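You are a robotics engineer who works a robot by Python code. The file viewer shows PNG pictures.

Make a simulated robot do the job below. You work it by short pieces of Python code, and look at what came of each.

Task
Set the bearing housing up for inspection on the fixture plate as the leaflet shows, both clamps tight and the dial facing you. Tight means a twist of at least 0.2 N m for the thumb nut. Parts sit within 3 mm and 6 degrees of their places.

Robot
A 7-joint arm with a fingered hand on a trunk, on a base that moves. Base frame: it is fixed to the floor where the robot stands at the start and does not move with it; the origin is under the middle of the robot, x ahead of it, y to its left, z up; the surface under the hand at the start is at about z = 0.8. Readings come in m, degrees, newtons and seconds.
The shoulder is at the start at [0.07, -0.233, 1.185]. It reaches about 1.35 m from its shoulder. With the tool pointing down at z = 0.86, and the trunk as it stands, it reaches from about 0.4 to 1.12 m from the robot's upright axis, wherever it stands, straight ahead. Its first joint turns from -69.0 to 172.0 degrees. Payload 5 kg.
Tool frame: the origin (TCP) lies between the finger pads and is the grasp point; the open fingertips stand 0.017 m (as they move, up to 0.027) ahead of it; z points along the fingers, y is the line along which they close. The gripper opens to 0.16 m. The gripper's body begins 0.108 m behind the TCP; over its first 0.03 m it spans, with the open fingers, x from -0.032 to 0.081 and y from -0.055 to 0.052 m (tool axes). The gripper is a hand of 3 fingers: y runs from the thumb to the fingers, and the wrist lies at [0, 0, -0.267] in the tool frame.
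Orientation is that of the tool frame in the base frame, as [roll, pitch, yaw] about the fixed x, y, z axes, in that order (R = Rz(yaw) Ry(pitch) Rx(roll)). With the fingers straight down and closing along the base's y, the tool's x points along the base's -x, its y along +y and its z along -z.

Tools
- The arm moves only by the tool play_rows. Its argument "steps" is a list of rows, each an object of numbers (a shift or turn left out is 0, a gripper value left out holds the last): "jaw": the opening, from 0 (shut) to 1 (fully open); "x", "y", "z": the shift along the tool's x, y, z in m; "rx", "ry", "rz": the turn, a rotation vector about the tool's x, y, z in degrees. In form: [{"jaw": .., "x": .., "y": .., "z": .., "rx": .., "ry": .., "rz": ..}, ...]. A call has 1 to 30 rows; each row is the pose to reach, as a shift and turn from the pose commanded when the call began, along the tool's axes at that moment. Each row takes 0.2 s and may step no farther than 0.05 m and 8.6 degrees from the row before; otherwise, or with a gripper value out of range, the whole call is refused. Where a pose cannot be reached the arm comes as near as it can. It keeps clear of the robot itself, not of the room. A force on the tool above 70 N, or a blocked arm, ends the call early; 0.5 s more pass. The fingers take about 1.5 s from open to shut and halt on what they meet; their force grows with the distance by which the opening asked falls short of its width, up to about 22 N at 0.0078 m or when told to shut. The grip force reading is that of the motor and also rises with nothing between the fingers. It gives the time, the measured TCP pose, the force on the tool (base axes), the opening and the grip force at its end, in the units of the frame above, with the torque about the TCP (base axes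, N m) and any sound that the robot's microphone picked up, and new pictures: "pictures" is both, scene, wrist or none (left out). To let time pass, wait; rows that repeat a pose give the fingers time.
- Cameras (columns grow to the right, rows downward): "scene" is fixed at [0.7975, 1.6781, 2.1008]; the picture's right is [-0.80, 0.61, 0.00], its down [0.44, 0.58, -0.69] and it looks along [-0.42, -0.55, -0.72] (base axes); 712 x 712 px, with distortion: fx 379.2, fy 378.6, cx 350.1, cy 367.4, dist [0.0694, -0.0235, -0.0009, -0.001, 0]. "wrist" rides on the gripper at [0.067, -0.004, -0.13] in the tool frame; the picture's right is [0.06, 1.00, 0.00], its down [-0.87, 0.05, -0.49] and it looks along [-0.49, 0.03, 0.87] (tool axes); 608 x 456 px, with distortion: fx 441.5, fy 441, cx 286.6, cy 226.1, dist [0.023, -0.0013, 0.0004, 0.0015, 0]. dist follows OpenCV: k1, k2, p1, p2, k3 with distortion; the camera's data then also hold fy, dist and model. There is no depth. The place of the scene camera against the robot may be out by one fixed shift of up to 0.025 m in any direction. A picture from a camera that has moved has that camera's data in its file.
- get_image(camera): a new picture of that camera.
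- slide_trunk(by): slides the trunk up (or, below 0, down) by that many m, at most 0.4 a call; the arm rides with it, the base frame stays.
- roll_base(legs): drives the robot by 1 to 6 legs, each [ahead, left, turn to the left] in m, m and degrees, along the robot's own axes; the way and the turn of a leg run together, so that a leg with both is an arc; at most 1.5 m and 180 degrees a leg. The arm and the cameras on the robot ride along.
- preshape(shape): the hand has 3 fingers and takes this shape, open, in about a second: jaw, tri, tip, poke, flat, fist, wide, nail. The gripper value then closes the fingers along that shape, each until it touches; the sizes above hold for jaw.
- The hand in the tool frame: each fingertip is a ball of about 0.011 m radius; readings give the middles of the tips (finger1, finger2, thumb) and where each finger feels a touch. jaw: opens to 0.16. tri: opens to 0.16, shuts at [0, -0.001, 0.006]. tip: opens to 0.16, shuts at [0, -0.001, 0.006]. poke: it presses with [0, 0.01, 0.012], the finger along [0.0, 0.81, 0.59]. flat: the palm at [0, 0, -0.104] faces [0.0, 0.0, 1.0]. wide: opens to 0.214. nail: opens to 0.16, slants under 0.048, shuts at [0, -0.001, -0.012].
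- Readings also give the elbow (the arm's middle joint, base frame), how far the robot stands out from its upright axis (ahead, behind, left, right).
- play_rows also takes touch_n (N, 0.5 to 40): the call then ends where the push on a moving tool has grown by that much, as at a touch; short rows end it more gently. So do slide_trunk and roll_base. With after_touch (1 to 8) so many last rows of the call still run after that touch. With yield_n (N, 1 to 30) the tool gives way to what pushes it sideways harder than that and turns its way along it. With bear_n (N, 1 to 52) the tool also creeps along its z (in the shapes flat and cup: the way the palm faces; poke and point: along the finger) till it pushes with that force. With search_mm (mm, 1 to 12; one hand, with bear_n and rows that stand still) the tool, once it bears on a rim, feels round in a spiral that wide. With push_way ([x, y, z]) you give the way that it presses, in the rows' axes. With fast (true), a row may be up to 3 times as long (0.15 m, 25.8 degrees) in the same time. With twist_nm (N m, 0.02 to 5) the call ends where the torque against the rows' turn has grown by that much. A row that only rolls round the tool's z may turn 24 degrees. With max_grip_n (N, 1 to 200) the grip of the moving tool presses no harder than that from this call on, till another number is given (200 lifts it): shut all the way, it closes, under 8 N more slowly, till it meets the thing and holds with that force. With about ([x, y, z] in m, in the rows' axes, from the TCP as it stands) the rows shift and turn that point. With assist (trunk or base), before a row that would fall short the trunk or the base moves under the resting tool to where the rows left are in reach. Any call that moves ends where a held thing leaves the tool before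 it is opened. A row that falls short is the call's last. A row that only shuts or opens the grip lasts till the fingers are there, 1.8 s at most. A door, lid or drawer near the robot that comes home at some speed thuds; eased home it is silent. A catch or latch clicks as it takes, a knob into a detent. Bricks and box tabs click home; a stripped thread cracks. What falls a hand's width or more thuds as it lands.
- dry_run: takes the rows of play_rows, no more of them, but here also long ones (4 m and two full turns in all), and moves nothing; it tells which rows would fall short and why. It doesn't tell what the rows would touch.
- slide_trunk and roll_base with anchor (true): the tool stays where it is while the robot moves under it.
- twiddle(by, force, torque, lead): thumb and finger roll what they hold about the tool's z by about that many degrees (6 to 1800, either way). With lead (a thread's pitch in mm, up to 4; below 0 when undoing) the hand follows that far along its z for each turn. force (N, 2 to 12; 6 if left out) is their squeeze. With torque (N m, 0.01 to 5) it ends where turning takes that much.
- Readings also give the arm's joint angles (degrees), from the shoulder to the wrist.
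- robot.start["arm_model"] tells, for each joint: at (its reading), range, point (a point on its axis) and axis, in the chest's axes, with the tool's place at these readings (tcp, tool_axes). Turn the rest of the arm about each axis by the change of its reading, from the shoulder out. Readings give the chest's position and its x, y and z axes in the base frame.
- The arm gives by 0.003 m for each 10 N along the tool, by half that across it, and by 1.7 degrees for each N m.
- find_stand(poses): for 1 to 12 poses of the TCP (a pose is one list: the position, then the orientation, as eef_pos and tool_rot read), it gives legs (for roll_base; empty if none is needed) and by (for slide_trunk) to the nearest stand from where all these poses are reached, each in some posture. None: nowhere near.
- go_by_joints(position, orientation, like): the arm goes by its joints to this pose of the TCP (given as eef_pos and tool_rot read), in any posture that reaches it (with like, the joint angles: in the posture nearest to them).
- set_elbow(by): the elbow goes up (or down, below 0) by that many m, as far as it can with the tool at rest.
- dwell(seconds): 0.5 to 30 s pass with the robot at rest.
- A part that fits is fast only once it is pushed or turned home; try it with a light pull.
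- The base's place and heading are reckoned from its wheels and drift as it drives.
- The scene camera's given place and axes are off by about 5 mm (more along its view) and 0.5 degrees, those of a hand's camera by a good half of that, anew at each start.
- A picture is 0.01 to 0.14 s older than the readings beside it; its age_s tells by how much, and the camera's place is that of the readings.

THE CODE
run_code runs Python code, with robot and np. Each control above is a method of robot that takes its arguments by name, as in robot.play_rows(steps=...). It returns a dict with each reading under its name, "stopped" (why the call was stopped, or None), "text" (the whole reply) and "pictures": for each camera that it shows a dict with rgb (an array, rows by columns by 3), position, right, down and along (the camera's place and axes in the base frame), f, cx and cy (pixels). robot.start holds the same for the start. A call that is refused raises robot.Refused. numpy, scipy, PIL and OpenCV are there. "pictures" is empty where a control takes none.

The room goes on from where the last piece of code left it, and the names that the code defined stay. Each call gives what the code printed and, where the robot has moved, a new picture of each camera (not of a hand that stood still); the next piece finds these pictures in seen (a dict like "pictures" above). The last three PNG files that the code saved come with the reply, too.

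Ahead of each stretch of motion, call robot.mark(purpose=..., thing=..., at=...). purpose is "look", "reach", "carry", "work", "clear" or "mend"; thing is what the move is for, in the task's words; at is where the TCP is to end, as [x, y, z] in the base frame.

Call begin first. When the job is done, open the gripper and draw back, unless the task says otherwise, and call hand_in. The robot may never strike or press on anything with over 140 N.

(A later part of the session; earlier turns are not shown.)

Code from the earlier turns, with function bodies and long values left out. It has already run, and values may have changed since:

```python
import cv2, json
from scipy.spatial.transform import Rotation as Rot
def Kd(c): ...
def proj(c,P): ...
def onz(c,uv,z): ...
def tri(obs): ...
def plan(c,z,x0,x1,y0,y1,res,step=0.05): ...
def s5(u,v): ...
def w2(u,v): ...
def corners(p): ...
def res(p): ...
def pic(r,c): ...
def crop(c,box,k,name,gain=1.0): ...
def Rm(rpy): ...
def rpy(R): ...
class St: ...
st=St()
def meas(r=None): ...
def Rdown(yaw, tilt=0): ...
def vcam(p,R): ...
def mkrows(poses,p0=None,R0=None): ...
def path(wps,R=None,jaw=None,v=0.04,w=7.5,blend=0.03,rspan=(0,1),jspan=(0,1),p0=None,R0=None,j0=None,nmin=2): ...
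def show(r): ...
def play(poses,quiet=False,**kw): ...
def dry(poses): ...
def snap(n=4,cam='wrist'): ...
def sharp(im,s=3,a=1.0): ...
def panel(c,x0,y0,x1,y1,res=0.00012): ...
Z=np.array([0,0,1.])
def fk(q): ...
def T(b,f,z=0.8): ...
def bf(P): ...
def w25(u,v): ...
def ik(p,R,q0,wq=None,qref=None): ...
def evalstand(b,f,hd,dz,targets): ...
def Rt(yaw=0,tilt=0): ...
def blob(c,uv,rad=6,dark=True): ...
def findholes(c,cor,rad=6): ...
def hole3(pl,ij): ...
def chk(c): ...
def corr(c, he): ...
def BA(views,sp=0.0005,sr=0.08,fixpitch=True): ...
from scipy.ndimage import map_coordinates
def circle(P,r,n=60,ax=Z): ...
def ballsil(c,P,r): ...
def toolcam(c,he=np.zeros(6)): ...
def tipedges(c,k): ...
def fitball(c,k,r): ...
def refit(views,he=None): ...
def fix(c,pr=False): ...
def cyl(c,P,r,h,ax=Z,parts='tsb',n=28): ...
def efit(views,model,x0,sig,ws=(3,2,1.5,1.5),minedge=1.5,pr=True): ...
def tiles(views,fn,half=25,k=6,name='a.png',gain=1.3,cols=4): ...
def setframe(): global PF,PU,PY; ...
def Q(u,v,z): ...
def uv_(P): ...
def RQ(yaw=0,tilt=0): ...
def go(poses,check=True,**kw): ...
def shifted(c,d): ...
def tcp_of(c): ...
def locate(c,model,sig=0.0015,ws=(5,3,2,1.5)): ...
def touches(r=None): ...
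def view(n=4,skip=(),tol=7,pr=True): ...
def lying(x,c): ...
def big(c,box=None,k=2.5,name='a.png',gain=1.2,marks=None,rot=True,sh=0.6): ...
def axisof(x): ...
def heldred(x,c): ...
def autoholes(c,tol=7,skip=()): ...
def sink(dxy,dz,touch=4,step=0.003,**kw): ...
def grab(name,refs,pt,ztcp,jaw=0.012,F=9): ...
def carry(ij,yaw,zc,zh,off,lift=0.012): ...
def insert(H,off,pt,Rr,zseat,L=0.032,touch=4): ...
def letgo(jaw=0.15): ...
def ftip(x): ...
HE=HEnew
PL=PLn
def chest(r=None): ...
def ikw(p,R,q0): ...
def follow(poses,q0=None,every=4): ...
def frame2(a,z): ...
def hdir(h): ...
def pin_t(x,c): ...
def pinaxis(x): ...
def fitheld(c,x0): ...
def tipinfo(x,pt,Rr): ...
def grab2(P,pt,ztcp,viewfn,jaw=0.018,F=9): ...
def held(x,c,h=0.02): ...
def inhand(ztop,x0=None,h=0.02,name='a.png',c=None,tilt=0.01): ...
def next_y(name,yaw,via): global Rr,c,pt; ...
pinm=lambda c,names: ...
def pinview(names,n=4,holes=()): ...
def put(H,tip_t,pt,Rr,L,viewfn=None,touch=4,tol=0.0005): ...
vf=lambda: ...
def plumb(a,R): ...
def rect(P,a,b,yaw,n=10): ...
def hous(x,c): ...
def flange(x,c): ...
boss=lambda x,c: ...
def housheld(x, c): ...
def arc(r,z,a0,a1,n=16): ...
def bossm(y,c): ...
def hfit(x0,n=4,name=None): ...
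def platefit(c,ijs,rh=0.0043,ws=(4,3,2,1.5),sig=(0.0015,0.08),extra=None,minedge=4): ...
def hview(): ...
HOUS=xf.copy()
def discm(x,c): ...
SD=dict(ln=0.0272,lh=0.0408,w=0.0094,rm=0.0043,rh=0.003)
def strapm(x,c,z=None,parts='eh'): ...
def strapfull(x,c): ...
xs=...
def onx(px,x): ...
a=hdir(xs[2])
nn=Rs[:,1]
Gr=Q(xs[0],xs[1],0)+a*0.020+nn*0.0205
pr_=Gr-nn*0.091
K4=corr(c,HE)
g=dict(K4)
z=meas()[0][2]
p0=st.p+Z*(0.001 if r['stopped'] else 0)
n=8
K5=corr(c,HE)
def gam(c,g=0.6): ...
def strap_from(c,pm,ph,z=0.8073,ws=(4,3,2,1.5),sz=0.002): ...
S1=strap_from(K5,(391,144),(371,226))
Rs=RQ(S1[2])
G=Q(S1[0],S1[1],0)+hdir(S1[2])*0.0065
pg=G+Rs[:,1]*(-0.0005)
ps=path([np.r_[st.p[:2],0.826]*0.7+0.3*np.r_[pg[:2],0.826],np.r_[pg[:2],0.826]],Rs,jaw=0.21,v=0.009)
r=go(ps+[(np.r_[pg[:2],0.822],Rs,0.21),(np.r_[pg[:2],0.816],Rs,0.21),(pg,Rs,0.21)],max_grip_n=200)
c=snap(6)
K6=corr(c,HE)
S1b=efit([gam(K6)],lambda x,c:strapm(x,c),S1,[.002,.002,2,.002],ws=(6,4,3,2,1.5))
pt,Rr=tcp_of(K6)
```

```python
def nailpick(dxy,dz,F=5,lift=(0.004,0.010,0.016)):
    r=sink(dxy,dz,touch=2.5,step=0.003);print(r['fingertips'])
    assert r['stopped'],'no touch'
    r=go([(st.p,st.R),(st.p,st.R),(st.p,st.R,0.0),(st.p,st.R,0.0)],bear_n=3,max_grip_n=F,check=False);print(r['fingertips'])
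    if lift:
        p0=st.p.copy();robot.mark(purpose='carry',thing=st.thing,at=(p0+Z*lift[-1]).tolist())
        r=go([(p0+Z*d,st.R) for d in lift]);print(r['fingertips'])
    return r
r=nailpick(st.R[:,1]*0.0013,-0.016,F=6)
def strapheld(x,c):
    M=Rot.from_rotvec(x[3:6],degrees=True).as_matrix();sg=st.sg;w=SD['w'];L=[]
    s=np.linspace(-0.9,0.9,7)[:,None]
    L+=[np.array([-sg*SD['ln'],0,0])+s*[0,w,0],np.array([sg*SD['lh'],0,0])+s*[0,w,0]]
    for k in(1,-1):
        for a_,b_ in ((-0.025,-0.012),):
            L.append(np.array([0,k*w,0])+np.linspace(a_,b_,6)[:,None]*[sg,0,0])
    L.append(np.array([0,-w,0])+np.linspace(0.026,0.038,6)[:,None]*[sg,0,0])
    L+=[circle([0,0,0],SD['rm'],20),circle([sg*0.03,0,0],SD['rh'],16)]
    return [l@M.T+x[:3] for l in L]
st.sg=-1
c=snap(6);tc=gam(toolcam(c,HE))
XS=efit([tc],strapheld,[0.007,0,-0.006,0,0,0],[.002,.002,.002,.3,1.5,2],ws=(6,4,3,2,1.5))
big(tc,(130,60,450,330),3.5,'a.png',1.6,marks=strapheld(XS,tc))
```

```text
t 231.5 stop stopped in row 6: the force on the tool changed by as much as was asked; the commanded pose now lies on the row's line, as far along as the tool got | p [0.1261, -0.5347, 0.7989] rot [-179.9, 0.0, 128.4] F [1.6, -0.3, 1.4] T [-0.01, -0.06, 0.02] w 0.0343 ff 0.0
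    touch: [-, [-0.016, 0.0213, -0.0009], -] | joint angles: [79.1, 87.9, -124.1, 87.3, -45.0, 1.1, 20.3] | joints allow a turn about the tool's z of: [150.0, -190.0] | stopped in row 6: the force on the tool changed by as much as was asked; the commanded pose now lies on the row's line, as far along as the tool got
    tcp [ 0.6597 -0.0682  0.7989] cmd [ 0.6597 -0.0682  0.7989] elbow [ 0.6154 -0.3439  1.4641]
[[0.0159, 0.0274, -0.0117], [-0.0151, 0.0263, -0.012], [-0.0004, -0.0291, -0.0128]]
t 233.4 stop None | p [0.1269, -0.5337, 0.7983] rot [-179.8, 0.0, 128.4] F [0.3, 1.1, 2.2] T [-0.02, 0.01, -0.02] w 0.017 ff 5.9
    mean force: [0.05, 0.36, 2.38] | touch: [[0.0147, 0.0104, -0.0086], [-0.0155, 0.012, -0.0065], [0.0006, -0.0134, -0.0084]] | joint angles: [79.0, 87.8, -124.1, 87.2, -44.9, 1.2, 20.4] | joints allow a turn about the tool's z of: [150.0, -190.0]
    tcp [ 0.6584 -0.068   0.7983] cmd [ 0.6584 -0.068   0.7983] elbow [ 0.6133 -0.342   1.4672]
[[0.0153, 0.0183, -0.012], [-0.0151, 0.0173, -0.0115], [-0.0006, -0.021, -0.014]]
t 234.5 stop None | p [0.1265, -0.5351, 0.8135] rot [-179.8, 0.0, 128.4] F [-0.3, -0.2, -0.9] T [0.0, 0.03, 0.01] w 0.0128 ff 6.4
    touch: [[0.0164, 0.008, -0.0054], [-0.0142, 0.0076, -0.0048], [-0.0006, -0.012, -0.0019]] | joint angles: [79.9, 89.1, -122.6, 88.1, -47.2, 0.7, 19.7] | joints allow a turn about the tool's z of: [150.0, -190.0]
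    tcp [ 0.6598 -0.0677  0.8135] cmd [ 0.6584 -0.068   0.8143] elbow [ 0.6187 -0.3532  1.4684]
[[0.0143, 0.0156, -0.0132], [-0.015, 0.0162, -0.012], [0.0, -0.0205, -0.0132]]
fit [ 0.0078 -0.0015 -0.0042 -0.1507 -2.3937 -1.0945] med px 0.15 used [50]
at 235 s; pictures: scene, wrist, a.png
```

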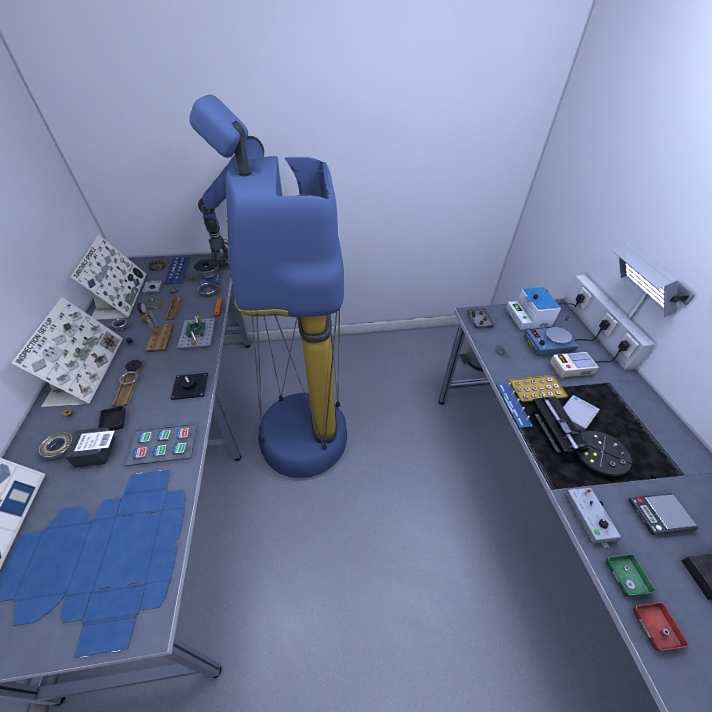

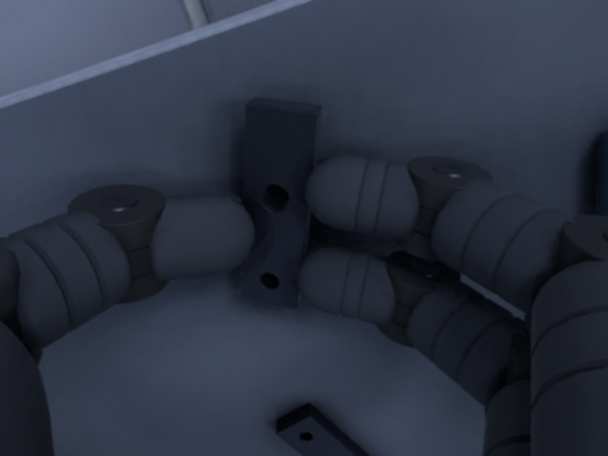

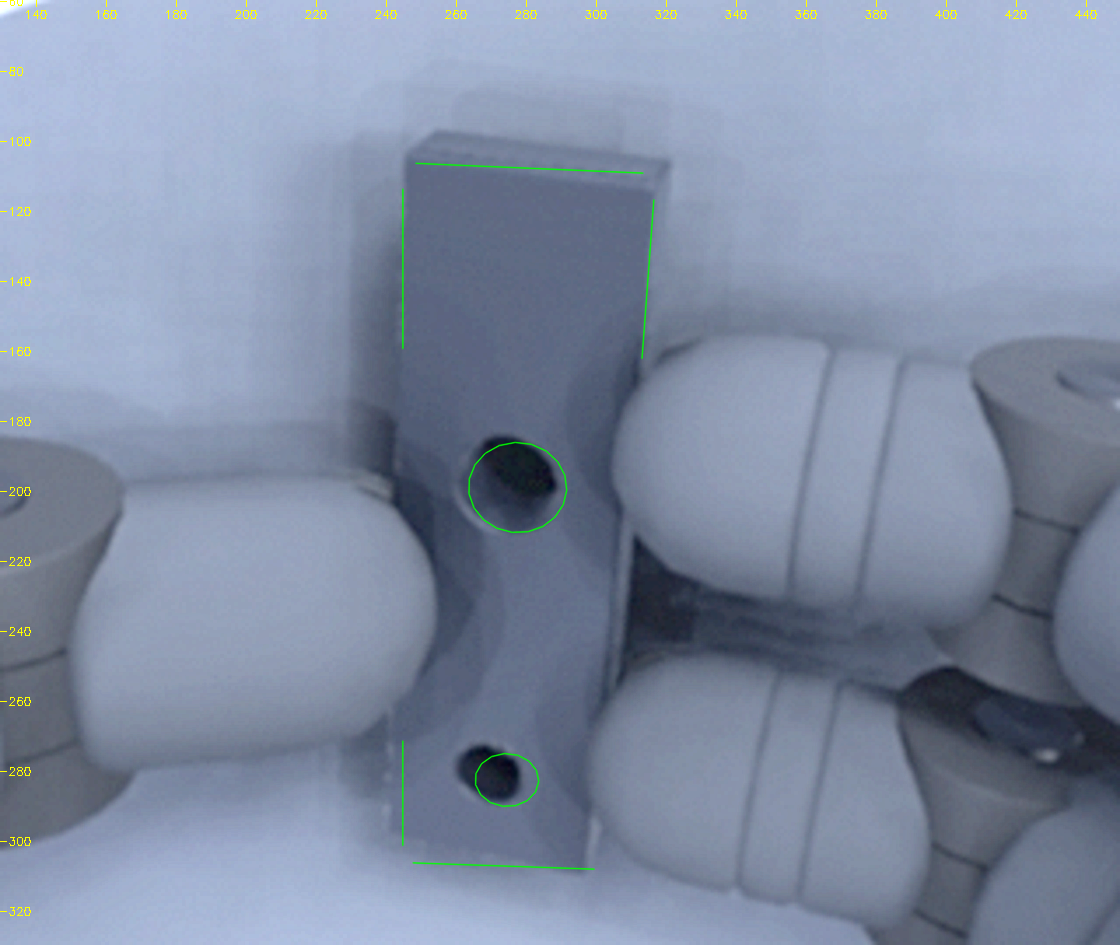

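```python
def strapheld2(x,c):
    M=Rot.from_rotvec(x[3:6],degrees=True).as_matrix();sg=st.sg;w=SD['w'];L=[]
    s=np.linspace(-0.9,0.9,9)[:,None];xe=0.027 if sg<0 else 0.040;xf_=-0.040 if sg<0 else -0.027
    L+=[np.array([xe,0,0])+s*[0,w,0],np.array([xf_,0,0])+s*[0,w,0],np.array([xe,0,0.008])+s*[0,w,0]]
    L+=[np.array([0,-w,0])+np.linspace(xe-0.016,xe-0.002,6)[:,None]*[1,0,0],np.array([0,w,0])+np.linspace(xe-0.016,xe-0.002,6)[:,None]*[1,0,0]]
    L.append(np.array([0,-w,0])+np.linspace(xf_+0.002,xf_+0.012,6)[:,None]*[1,0,0])
    L+=[circle([0,0,0],SD['rm'],20),circle([sg*0.03,0,0],SD['rh'],16)]
    return [l@M.T+x[:3] for l in L]
XS=efit([tc],strapheld2,[0.0075,-0.002,-0.0045,-18,0,0],[.002,.002,.002,8,2,2],ws=(6,4,3,2,1.5))
big(tc,(200,80,360,330),4.5,'a.png',1.6,marks=strapheld2(XS,tc))
M=Rot.from_rotvec(XS[3:6],degrees=True).as_matrix()
for q in [(0,0.0098,0),(0,0.0098,0.008),(0,-0.0098,0),(0,-0.0098,0.008)]:print(q,M@np.array(q)+XS[:3])
```

```text
fit [  0.0085  -0.0023  -0.0055 -13.2124   0.5631   0.7741] med px 0.24 used [75]
(0, 0.0098, 0) [ 0.0083  0.0073 -0.0078]
(0, 0.0098, 0.008) [0.0084 0.0091 0.    ]
(0, -0.0098, 0) [ 0.0086 -0.0118 -0.0033]
(0, -0.0098, 0.008) [ 0.0087 -0.01    0.0045]
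at 235 s; pictures: a.png
```

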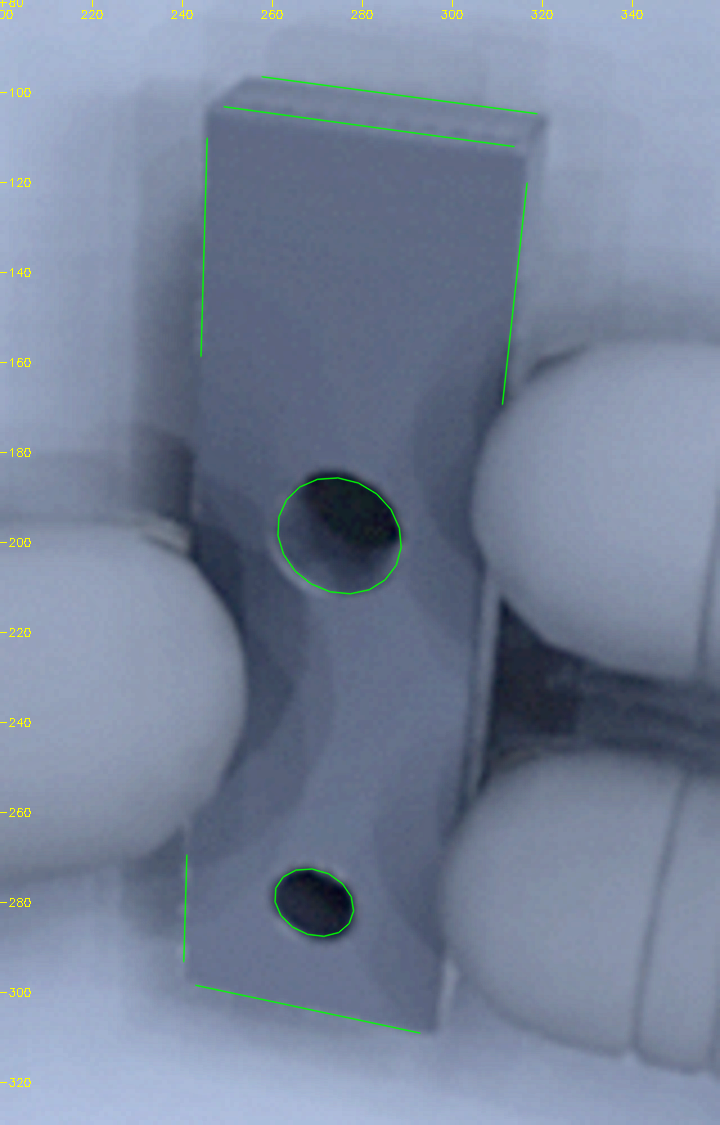

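```python
MS=Rot.from_rotvec(XS[3:6],degrees=True).as_matrix()
Rp=RQ(90)@MS.T
STL=hole3(PL,(-2,0));STR=hole3(PL,(2,0));print(uv_(STL),uv_(STR))
top=np.r_[STL[:2],0.870+0.008+0.008]
pe=top-Rp@XS[:3]
robot.mark(purpose='carry',thing=st.thing,at=(pe-Z*0.035).tolist())
ps=path([np.r_[st.p[:2],0.955],Q(0.35,-0.06,0.955),np.r_[pe[:2],0.925],pe],Rp,v=0.035,blend=0.045,rspan=(0.22,0.9))
print(len(ps));follow(ps,every=6)
r=go(ps);print(r['fingertips'])
craw=snap(6);tc=gam(toolcam(craw,HE))
XS2=efit([tc],strapheld2,XS,[.002,.002,.002,8,2,2],ws=(4,3,2,1.5))
c,pt,Rr=view()
big(c,None,2,'a.png',1.5,marks=[hole3(PL,h[0]) for h in c['holes']]+[pt+l@Rr.T for l in strapheld2(XS2,tc)])
```

```text
[-0.06    0.      0.8123] [0.06   0.     0.8123]
27
0 [  81.   90. -122.   89.  -49.    0.   20.] err 0.0 [ 0.6257 -0.3577  1.4677]
6 [  88.   97. -111.  107.  -67.   -7.   25.] err 0.0 [ 0.6278 -0.4284  1.4809]
12 [  85.   89. -114.  130.  -65.  -23.   13.] err 0.0 [ 0.6253 -0.35    1.4747]
18 [  81.   64. -116.  139.  -68.  -38.    8.] err 0.0 [ 0.5481 -0.1221  1.4362]
24 [  79.   34. -115.  135.  -75.  -42.    8.] err 0.0 [0.3377 0.0742 1.3848]
26 [  75.   33. -116.  131.  -72.  -44.    5.] err 0.0 [0.3247 0.0737 1.3552]
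t 240.4 stop None | p [0.5542, 0.0574, 0.8823] rot [-166.7, 0.7, -119.7] F [0.4, -0.8, -0.1] T [-0.01, 0.02, 0.04] w 0.0118 ff 6.6
    touch: [[0.0162, 0.0073, -0.0047], [-0.0148, 0.0079, -0.0034], [-0.0022, -0.0116, -0.0018]] | joint angles: [79.0, 31.5, -120.1, 132.3, -69.4, -44.2, 6.4] | joints allow a turn about the tool's z of: [170.0, -180.0]
    tcp [-0.0679 -0.001   0.8823] cmd [-0.0685 -0.0011  0.8802] elbow [0.3083 0.0861 1.3799]
[[0.0152, 0.0159, -0.0111], [-0.015, 0.0162, -0.012], [0.0, -0.0205, -0.0132]]
fit [  0.0086  -0.002   -0.0049 -13.0993  -1.0969   0.6585] med px 0.32 used [74]
3 holes
pose fix [ 2.3053 -1.0166 -0.581  -0.0693 -0.0189 -0.2315] res px 0.1146093180695441
seen tcp [-0.066  -0.0014  0.881 ] tilt [ 0.2077 -0.1988 -0.0335] cmd [-0.0685 -0.0011  0.8802] meas [-0.0679 -0.001   0.8823]
at 240 s; pictures: scene, wrist, a.png
```

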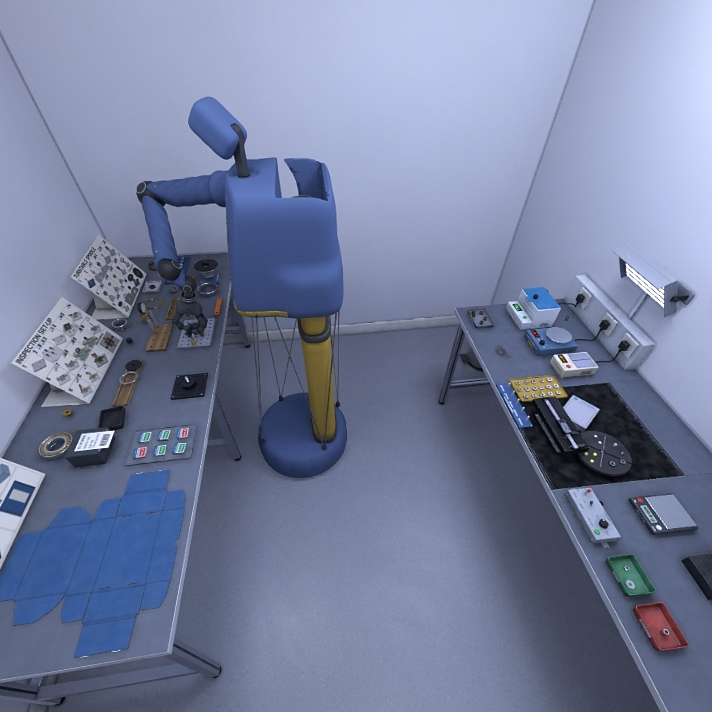

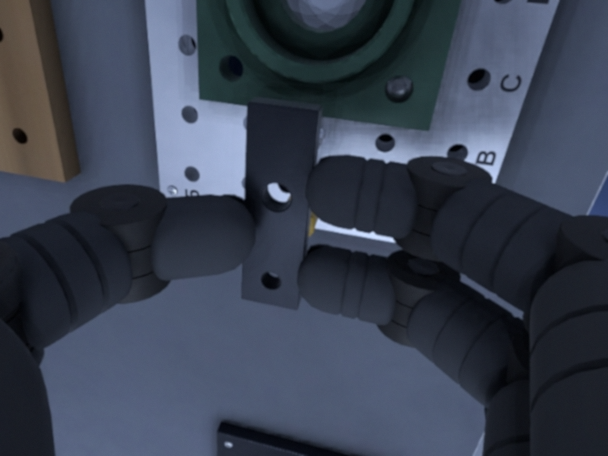

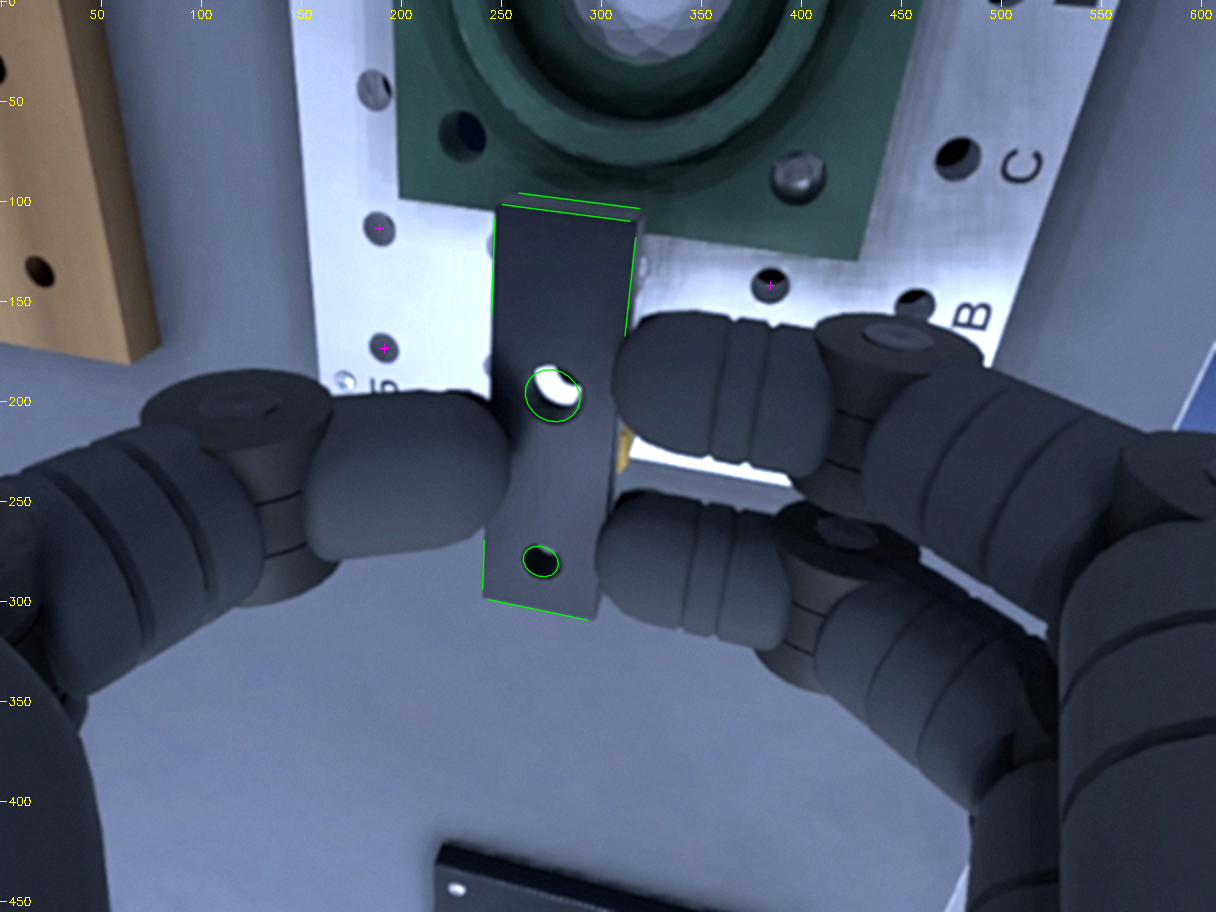

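```python
def hous_marks(which):
    L=flange(HOUS,None);P=Q(HOUS[0],HOUS[1],HOUS[3])
    return [L[i] for i in which]
def pview(ijs,extra=None,n=6,craw=None):
    craw=snap(n) if craw is None else craw
    d,pts=platefit(craw,ijs,rh=0.0041,extra=extra)
    pt,Rr=tcp_of(d);print('tcp',uv_(pt),'cmd',uv_(st.p),'meas',uv_(meas()[0]));d['pts']=pts;return d,pt,Rr
IJL=[(-1,-2),(-2,-1),(-2,2),(-3,2),(-1,2)]
d,pt,Rr=pview(IJL,hous_marks([4,5]),craw=craw)
def strap_err(XS,pt,Rr,ST,sgn):
    M=Rr@Rot.from_rotvec(XS[3:6],degrees=True).as_matrix();b=pt+Rr@XS[:3]+M[:,2]*0.008
    h=b+M[:,0]*0.03*st.sg
    print('hole bottom - stud',np.round(uv_(b)-uv_(np.r_[ST[:2],0]),4),'heel',np.round(uv_(h)-uv_(np.r_[ST[:2],0]+PU*0.03*sgn),4),'tilt',np.round(Rot.from_matrix(M@RQ(90).T).as_rotvec(degrees=True)@np.c_[PU,PF,Z],2))
    return b-np.r_[ST[:2],0],M
strap_err(XS,pt,Rr,STL,-1);e,M=strap_err(XS2,pt,Rr,STL,-1)
big(d,(150,20,510,320),3.3,'a.png',1.4,marks=d['pts']+[circle(np.r_[STL[:2],0.870],0.0038,24)])
big(gam(d),(250,170,305,225),14,'b.png',1.1,marks=[circle(np.r_[STL[:2],0.870],0.0038,24)])
```

```text
fit [-0.003  -0.0013  0.0003  0.2629 -1.3117  0.1834] med px 0.11 used [66]
tcp [-0.0682  0.0008  0.8798] cmd [-0.0685 -0.0011  0.8802] meas [-0.0679 -0.001   0.8823]
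hole bottom - stud [0.0003 0.0019 0.8777] heel [0.0003 0.0019 0.8774] tilt [-0.8  -0.58 -0.01]
hole bottom - stud [0.0002 0.0018 0.877 ] heel [0.0002 0.0016 0.8776] tilt [-0.7   1.06  0.28]
at 240 s; pictures: a.png, b.png
```

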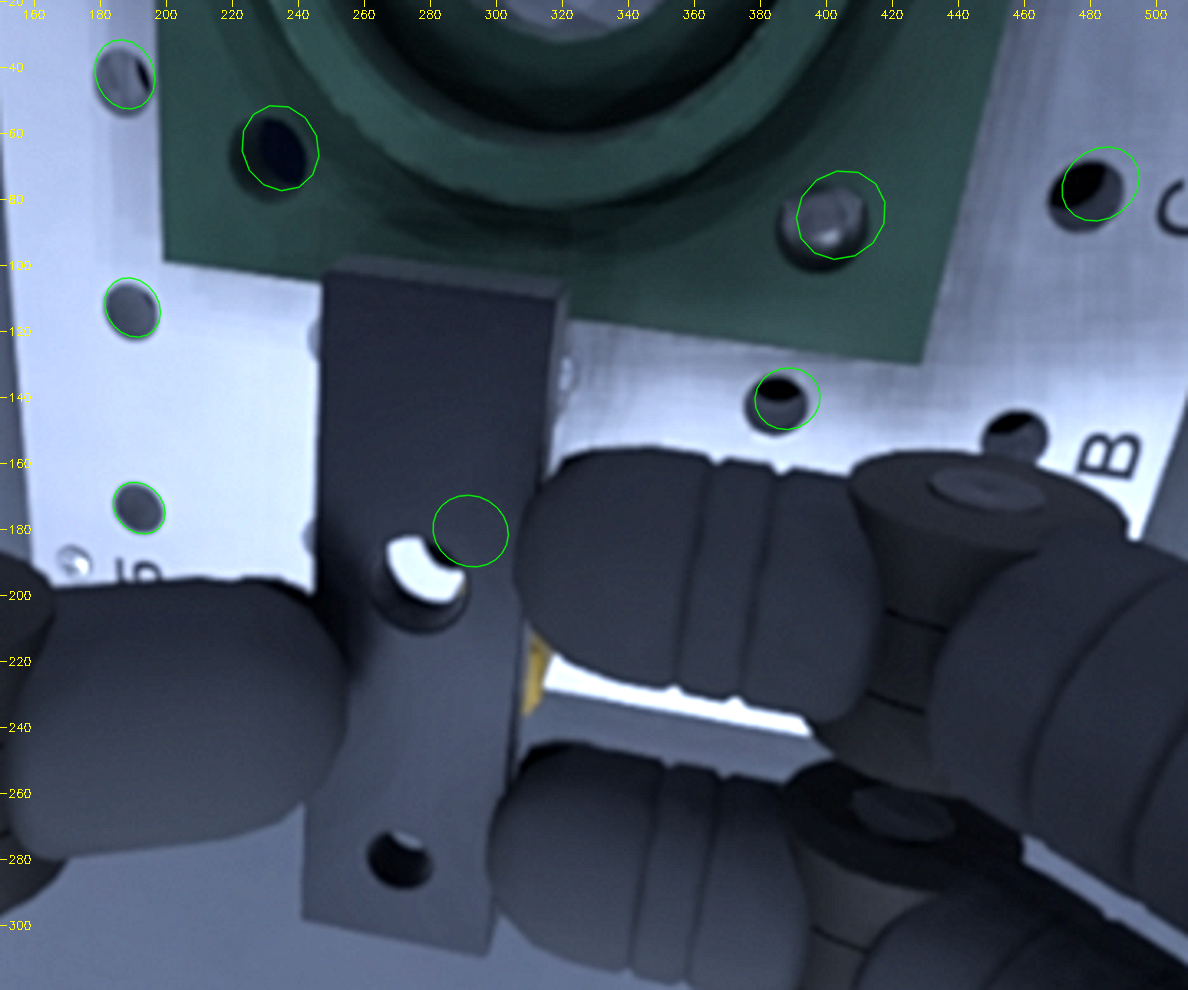

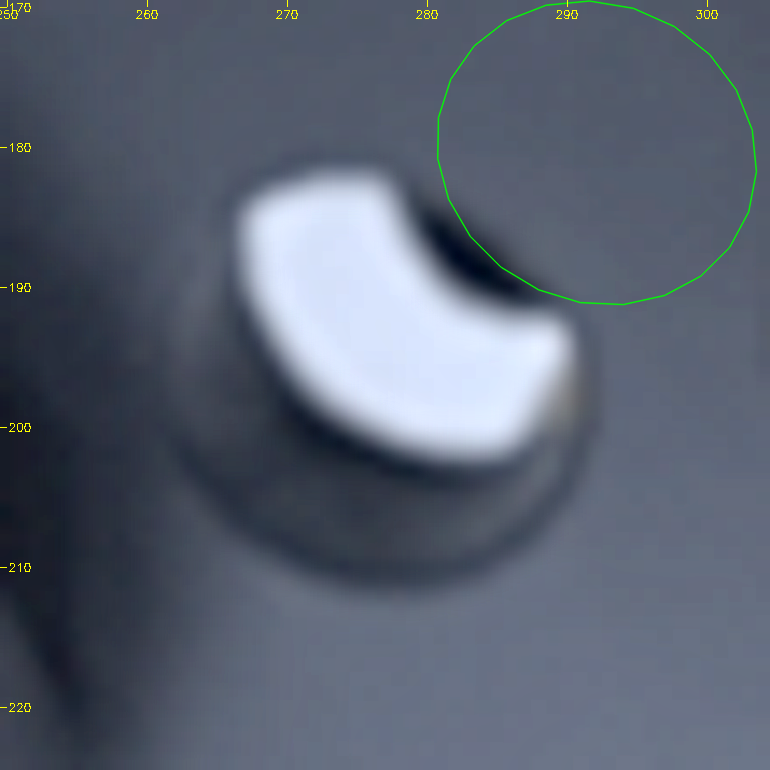

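```python
def camfit(c0,pts,ws=(3,2,1.5,1.5),sig=(0.0015,0.08),minedge=4,pr=True):
    C0=c0['position']
    def md(x,cc):
        M=Rot.from_rotvec(x[3:6],degrees=True).as_matrix();return [(p-C0)@M.T+C0+x[:3] for p in pts]
    x=efit([c0],md,np.zeros(6),[sig[0]]*3+[sig[1]]*3,ws=ws,minedge=minedge,pr=pr)
    M=Rot.from_rotvec(x[3:6],degrees=True).as_matrix();d=dict(c0)
    d['position']=C0-M.T@x[:3]
    for k in('right','down','along'):d[k]=M.T@c0[k]
    d['pts']=pts;return d
def coarse(c0,pts,R=0.005,stp=0.0004):
    """shift of the camera in the horizontal plane that lays the outlines best on edges"""
    g=cv2.GaussianBlur(np.sqrt(c0['rgb'].astype(np.float32).mean(2)),(0,0),1.0);gx=cv2.Sobel(g,5,1,0);gy=cv2.Sobel(g,5,0,1)
    U=[];N=[]
    for p in pts:
        uv=proj(c0,p);t=np.gradient(uv,axis=0);t/=np.linalg.norm(t,axis=1,keepdims=True)+1e-9;N.append(np.c_[-t[:,1],t[:,0]])
    P=np.vstack(pts);N=np.vstack(N);best=(-1,None)
    for dz in(-0.0015,0,0.0015):
      for a in np.arange(-R,R+1e-9,stp):
        for b in np.arange(-R,R+1e-9,stp):
            uv=proj(c0,P+[a,b,dz]);q=[uv[:,1],uv[:,0]]
            s=np.minimum(np.abs(map_coordinates(gx,q,order=1)*N[:,0]+map_coordinates(gy,q,order=1)*N[:,1]),6).sum()
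            if s>best[0]:best=(s,np.array([a,b,dz]))
    d=dict(c0);d['position']=c0['position']-best[1];return d
def pview(ijs,extra=None,n=6,craw=None):
    craw=snap(n) if craw is None else craw
    pts=[circle(hole3(PL,ij),0.0041,20) for ij in ijs]+(extra or [])
    d=camfit(coarse(corr(craw,HE),pts),pts)
    pt,Rr=tcp_of(d);print('tcp',uv_(pt),'cmd',uv_(st.p),'meas',uv_(meas()[0]));return d,pt,Rr
d,pt,Rr=pview(IJL,hous_marks([4,5]),craw=craw)
strap_err(XS,pt,Rr,STL,-1);e,M=strap_err(XS2,pt,Rr,STL,-1)
big(d,(150,20,510,320),3.3,'a.png',1.4,marks=d['pts']+[circle(np.r_[STL[:2],0.870],0.0038,24)])
```

```text
fit [-0.0004 -0.0004  0.0005  0.1148 -0.0287  0.1157] med px 0.22 used [127]
tcp [-0.0658 -0.0016  0.8811] cmd [-0.0685 -0.0011  0.8802] meas [-0.0679 -0.001   0.8823]
hole bottom - stud [ 0.0027 -0.0006  0.8788] heel [ 0.0027 -0.0006  0.879 ] tilt [0.23 0.2  0.05]
hole bottom - stud [ 0.0025 -0.0006  0.8782] heel [ 0.0025 -0.0008  0.8791] tilt [0.33 1.83 0.36]
at 240 s; pictures: a.png
```

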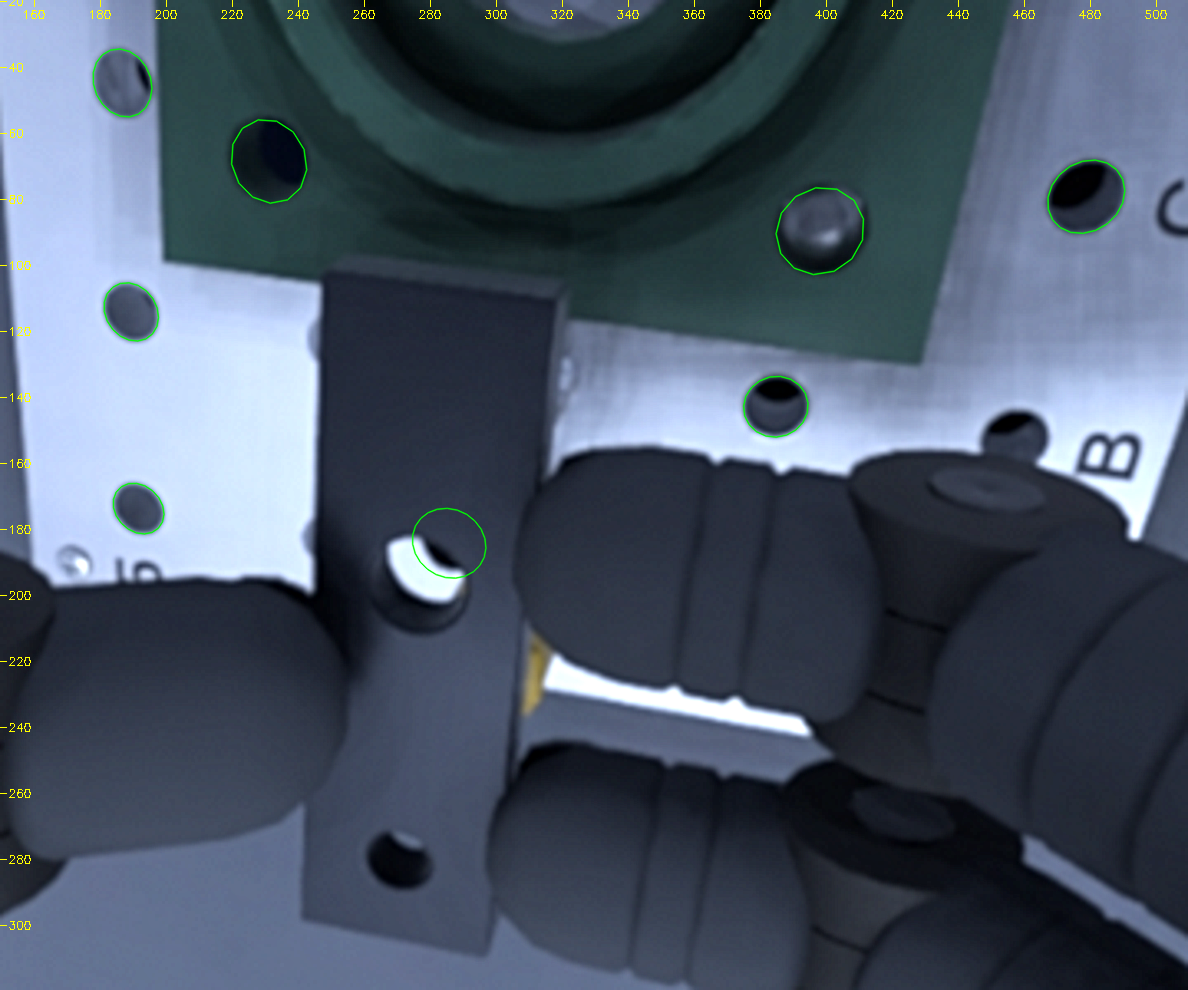

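```python
XS=(XS+XS2)/2
e,M=strap_err(XS,pt,Rr,STL,-1)
p=st.p-e*[1,1,0]-Z*(e[2]-0.8722)
go([(st.p+(p-st.p)*[.8,.8,.4],st.R),(p,st.R)],quiet=True)
d,pt,Rr=pview(IJL,hous_marks([4,5]))
e,M=strap_err(XS,pt,Rr,STL,-1)
big(gam(d),(250,170,305,225),14,'b.png',1.1,marks=[circle(np.r_[STL[:2],0.870],0.0038,24)])
```

```text
hole bottom - stud [ 0.0026 -0.0006  0.8785] heel [ 0.0026 -0.0007  0.879 ] tilt [0.28 1.02 0.21]
fit [-0.0002 -0.0006  0.0007  0.2132  0.055   0.0471] med px 0.17 used [123]
tcp [-0.0696 -0.0006  0.8737] cmd [-0.0711 -0.0005  0.8739] meas [-0.0715  0.      0.8736]
hole bottom - stud [-0.0012  0.0004  0.8711] heel [-0.0011  0.0004  0.8716] tilt [0.38 0.94 0.14]
at 241 s; pictures: scene, wrist, b.png
```

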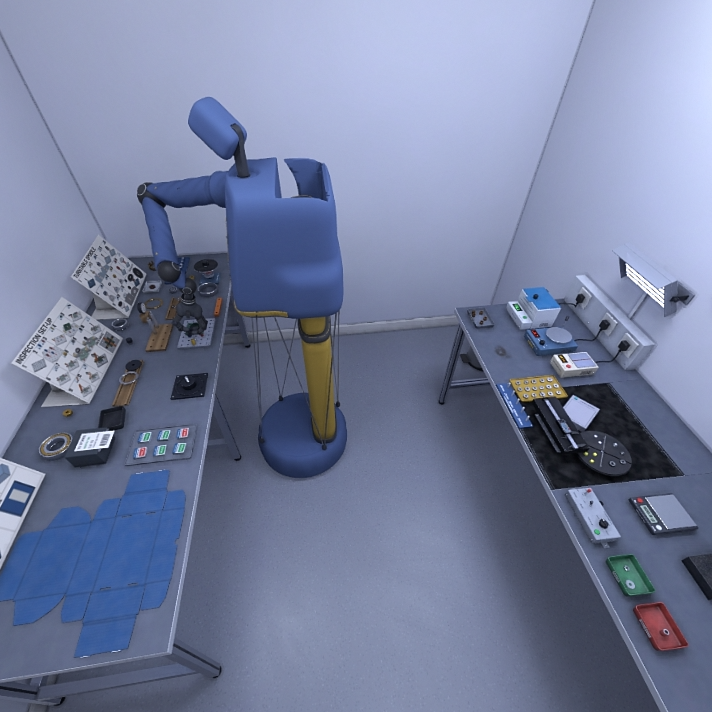

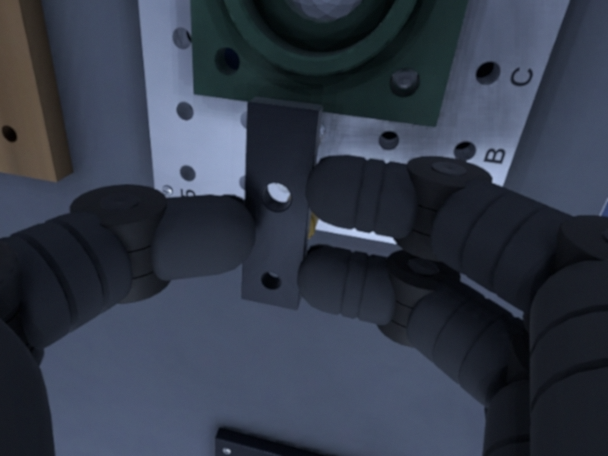

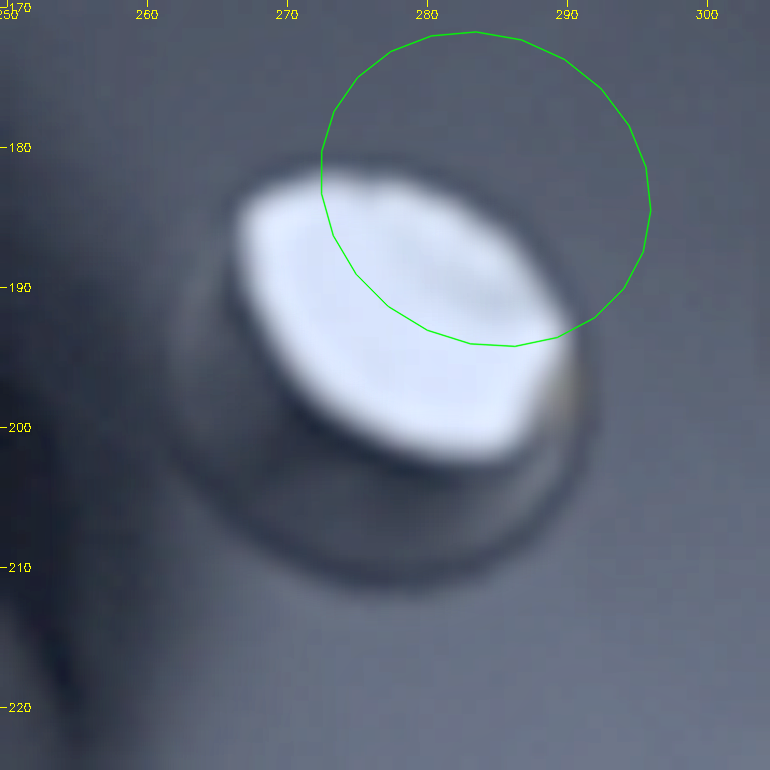

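```python
robot.mark(purpose='work',thing=st.thing,at=(st.p-Z*0.029).tolist())
p=st.p-e*[1,1,0]
r=go([(p,st.R)]+[(p-Z*k,st.R) for k in (0.0015,0.003,0.0045,0.006,0.009,0.012,0.015,0.018)],touch_n=2.5)
print(r['fingertips'])
d,pt,Rr=pview(IJL,hous_marks([4,5]))
tc=gam(toolcam(d,np.zeros(6)) if False else toolcam(snap(4),HE));XS3=efit([tc],strapheld2,XS,[.002,.002,.002,8,2,2],ws=(4,3,2,1.5))
e,M=strap_err(XS,pt,Rr,STL,-1)
big(gam(d),(150,20,510,320),3.3,'a.png',1.2,marks=[circle(np.r_[STL[:2],0.870],0.0038,24)])
```

```text
t 243.2 stop stopped in row 8: the force on the tool changed by as much as was asked; the commanded pose now lies on the row's line, as far along as the tool got | p [0.5534, 0.0587, 0.8665] rot [-166.7, 0.9, -119.6] F [0.3, 0.2, -1.2] T [0.01, 0.05, 0.01] w 0.0118 ff 6.0
    touch: [[0.0165, 0.0077, -0.0044], [-0.0151, 0.0085, -0.0039], [-0.0019, -0.0119, -0.0014]] | joint angles: [77.4, 31.6, -120.2, 130.8, -68.1, -45.3, 4.4] | joints allow a turn about the tool's z of: [170.0, -180.0] | stopped in row 8: the force on the tool changed by as much as was asked; the commanded pose now lies on the row's line, as far along as the tool got
    tcp [-0.0686 -0.0023  0.8665] cmd [-0.0686 -0.0023  0.8665] elbow [0.3106 0.0819 1.3628]
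[[0.0143, 0.0168, -0.0119], [-0.015, 0.0162, -0.012], [0.0, -0.0205, -0.0132]]
fit [ 0.0002 -0.0004  0.      0.1732  0.0485  0.0563] med px 0.24 used [123]
tcp [-0.0677 -0.0012  0.8653] cmd [-0.0686 -0.0023  0.8665] meas [-0.0686 -0.0023  0.8665]
fit [  0.0081  -0.0021  -0.0037 -12.5944  -2.0854   0.6829] med px 0.19 used [71]
hole bottom - stud [ 0.0007 -0.0002  0.8628] heel [ 0.0007 -0.0003  0.8634] tilt [0.29 1.13 0.2 ]
at 243 s; pictures: scene, wrist, a.png
```

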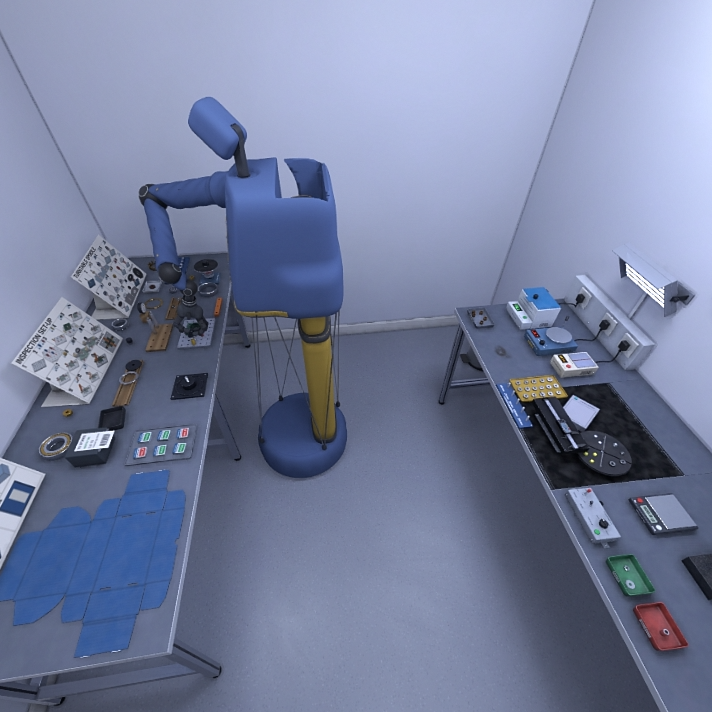

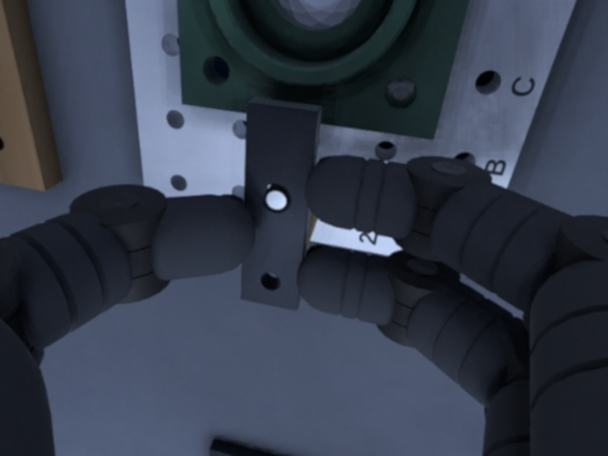

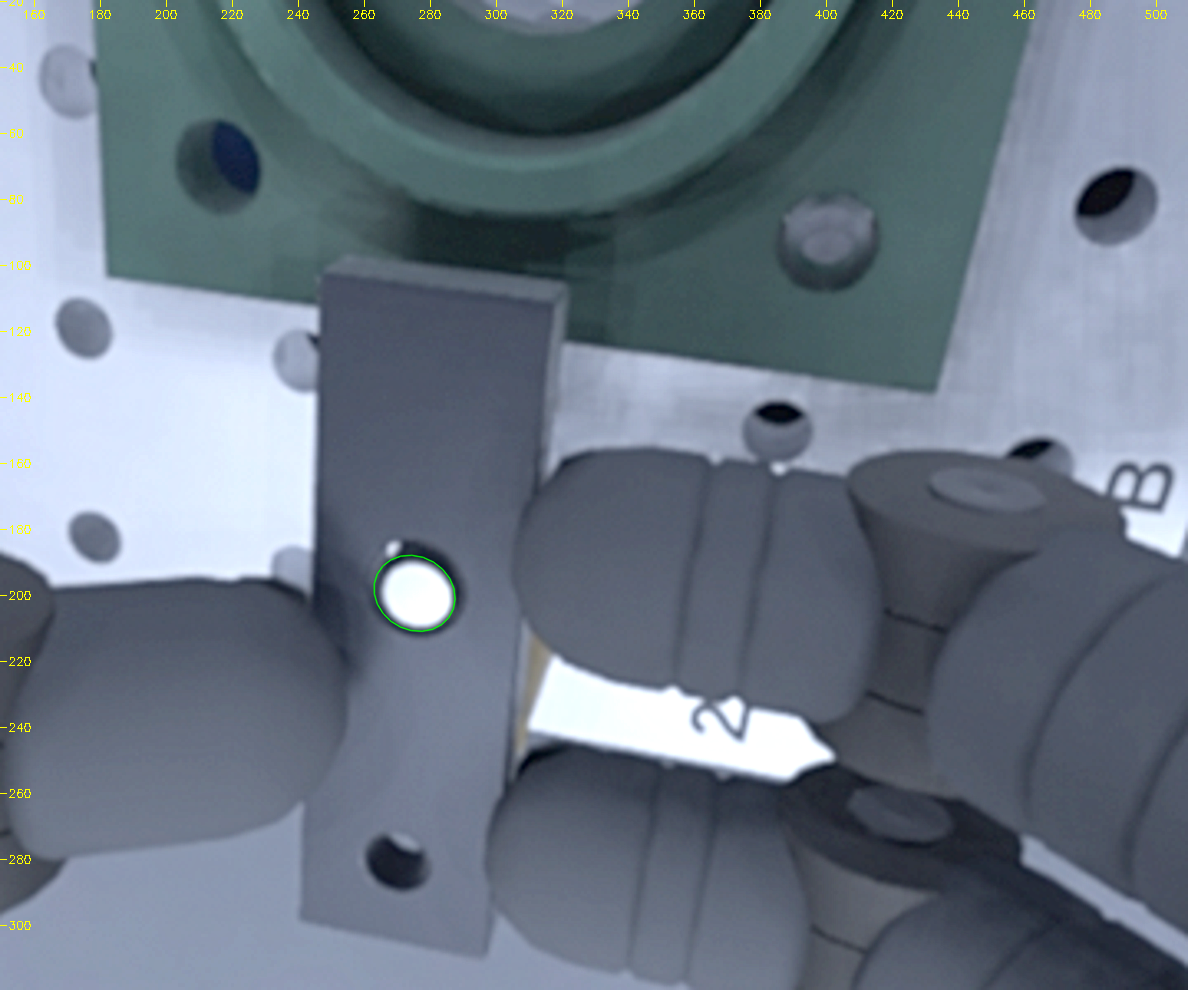

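```python
r=sink(-e*0.7,-(e[2]-0.8418)-0.002,touch=4,step=0.003)
print(r['fingertips'])
d,pt,Rr=pview([(-1,-2),(-2,-1),(-2,2),(-3,2)],hous_marks([4,5]))
tc=gam(toolcam(snap(4),HE));XS3=efit([tc],strapheld2,XS,[.002,.002,.002,8,2,2],ws=(4,3,2,1.5))
e,M=strap_err(XS3,pt,Rr,STL,-1)
big(gam(d),(150,20,510,320),3.3,'a.png',1.2,marks=[circle(np.r_[STL[:2],0.870],0.0038,24)])
```

```text
t 245.6 stop stopped in row 8: the force on the tool changed by as much as was asked; the commanded pose now lies on the row's line, as far along as the tool got | p [0.5559, 0.0574, 0.8454] rot [-166.7, 0.9, -119.6] F [-0.1, 0.5, -0.9] T [0.0, -0.01, -0.02] w 0.0123 ff 6.0
    touch: [[0.0156, 0.0077, -0.0046], [-0.0144, 0.0084, -0.0037], [0.0, -0.0118, -0.002]] | joint angles: [75.4, 31.9, -120.3, 128.8, -66.2, -46.6, 1.5] | joints allow a turn about the tool's z of: [170.0, -180.0] | stopped in row 8: the force on the tool changed by as much as was asked; the commanded pose now lies on the row's line, as far along as the tool got
    tcp [-0.0687  0.0005  0.8454] cmd [-0.0687  0.0005  0.8454] elbow [0.3141 0.0761 1.3471]
[[0.0143, 0.0168, -0.0119], [-0.015, 0.0162, -0.012], [0.0, -0.0205, -0.0132]]
fit [0.0001 0.0001 0.0007 0.0601 0.1496 0.0418] med px 0.11 used [77]
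tcp [-0.0682 -0.0011  0.8447] cmd [-0.0687  0.0005  0.8454] meas [-0.0687  0.0005  0.8454]
fit [  0.0081  -0.0024  -0.0045 -11.6271   0.6078   0.4293] med px 0.24 used [69]
hole bottom - stud [-0.0001  0.0006  0.8415] heel [-0.0001  0.0004  0.8416] tilt [1.89 0.23 0.37]
at 246 s; pictures: scene, wrist, a.png
```

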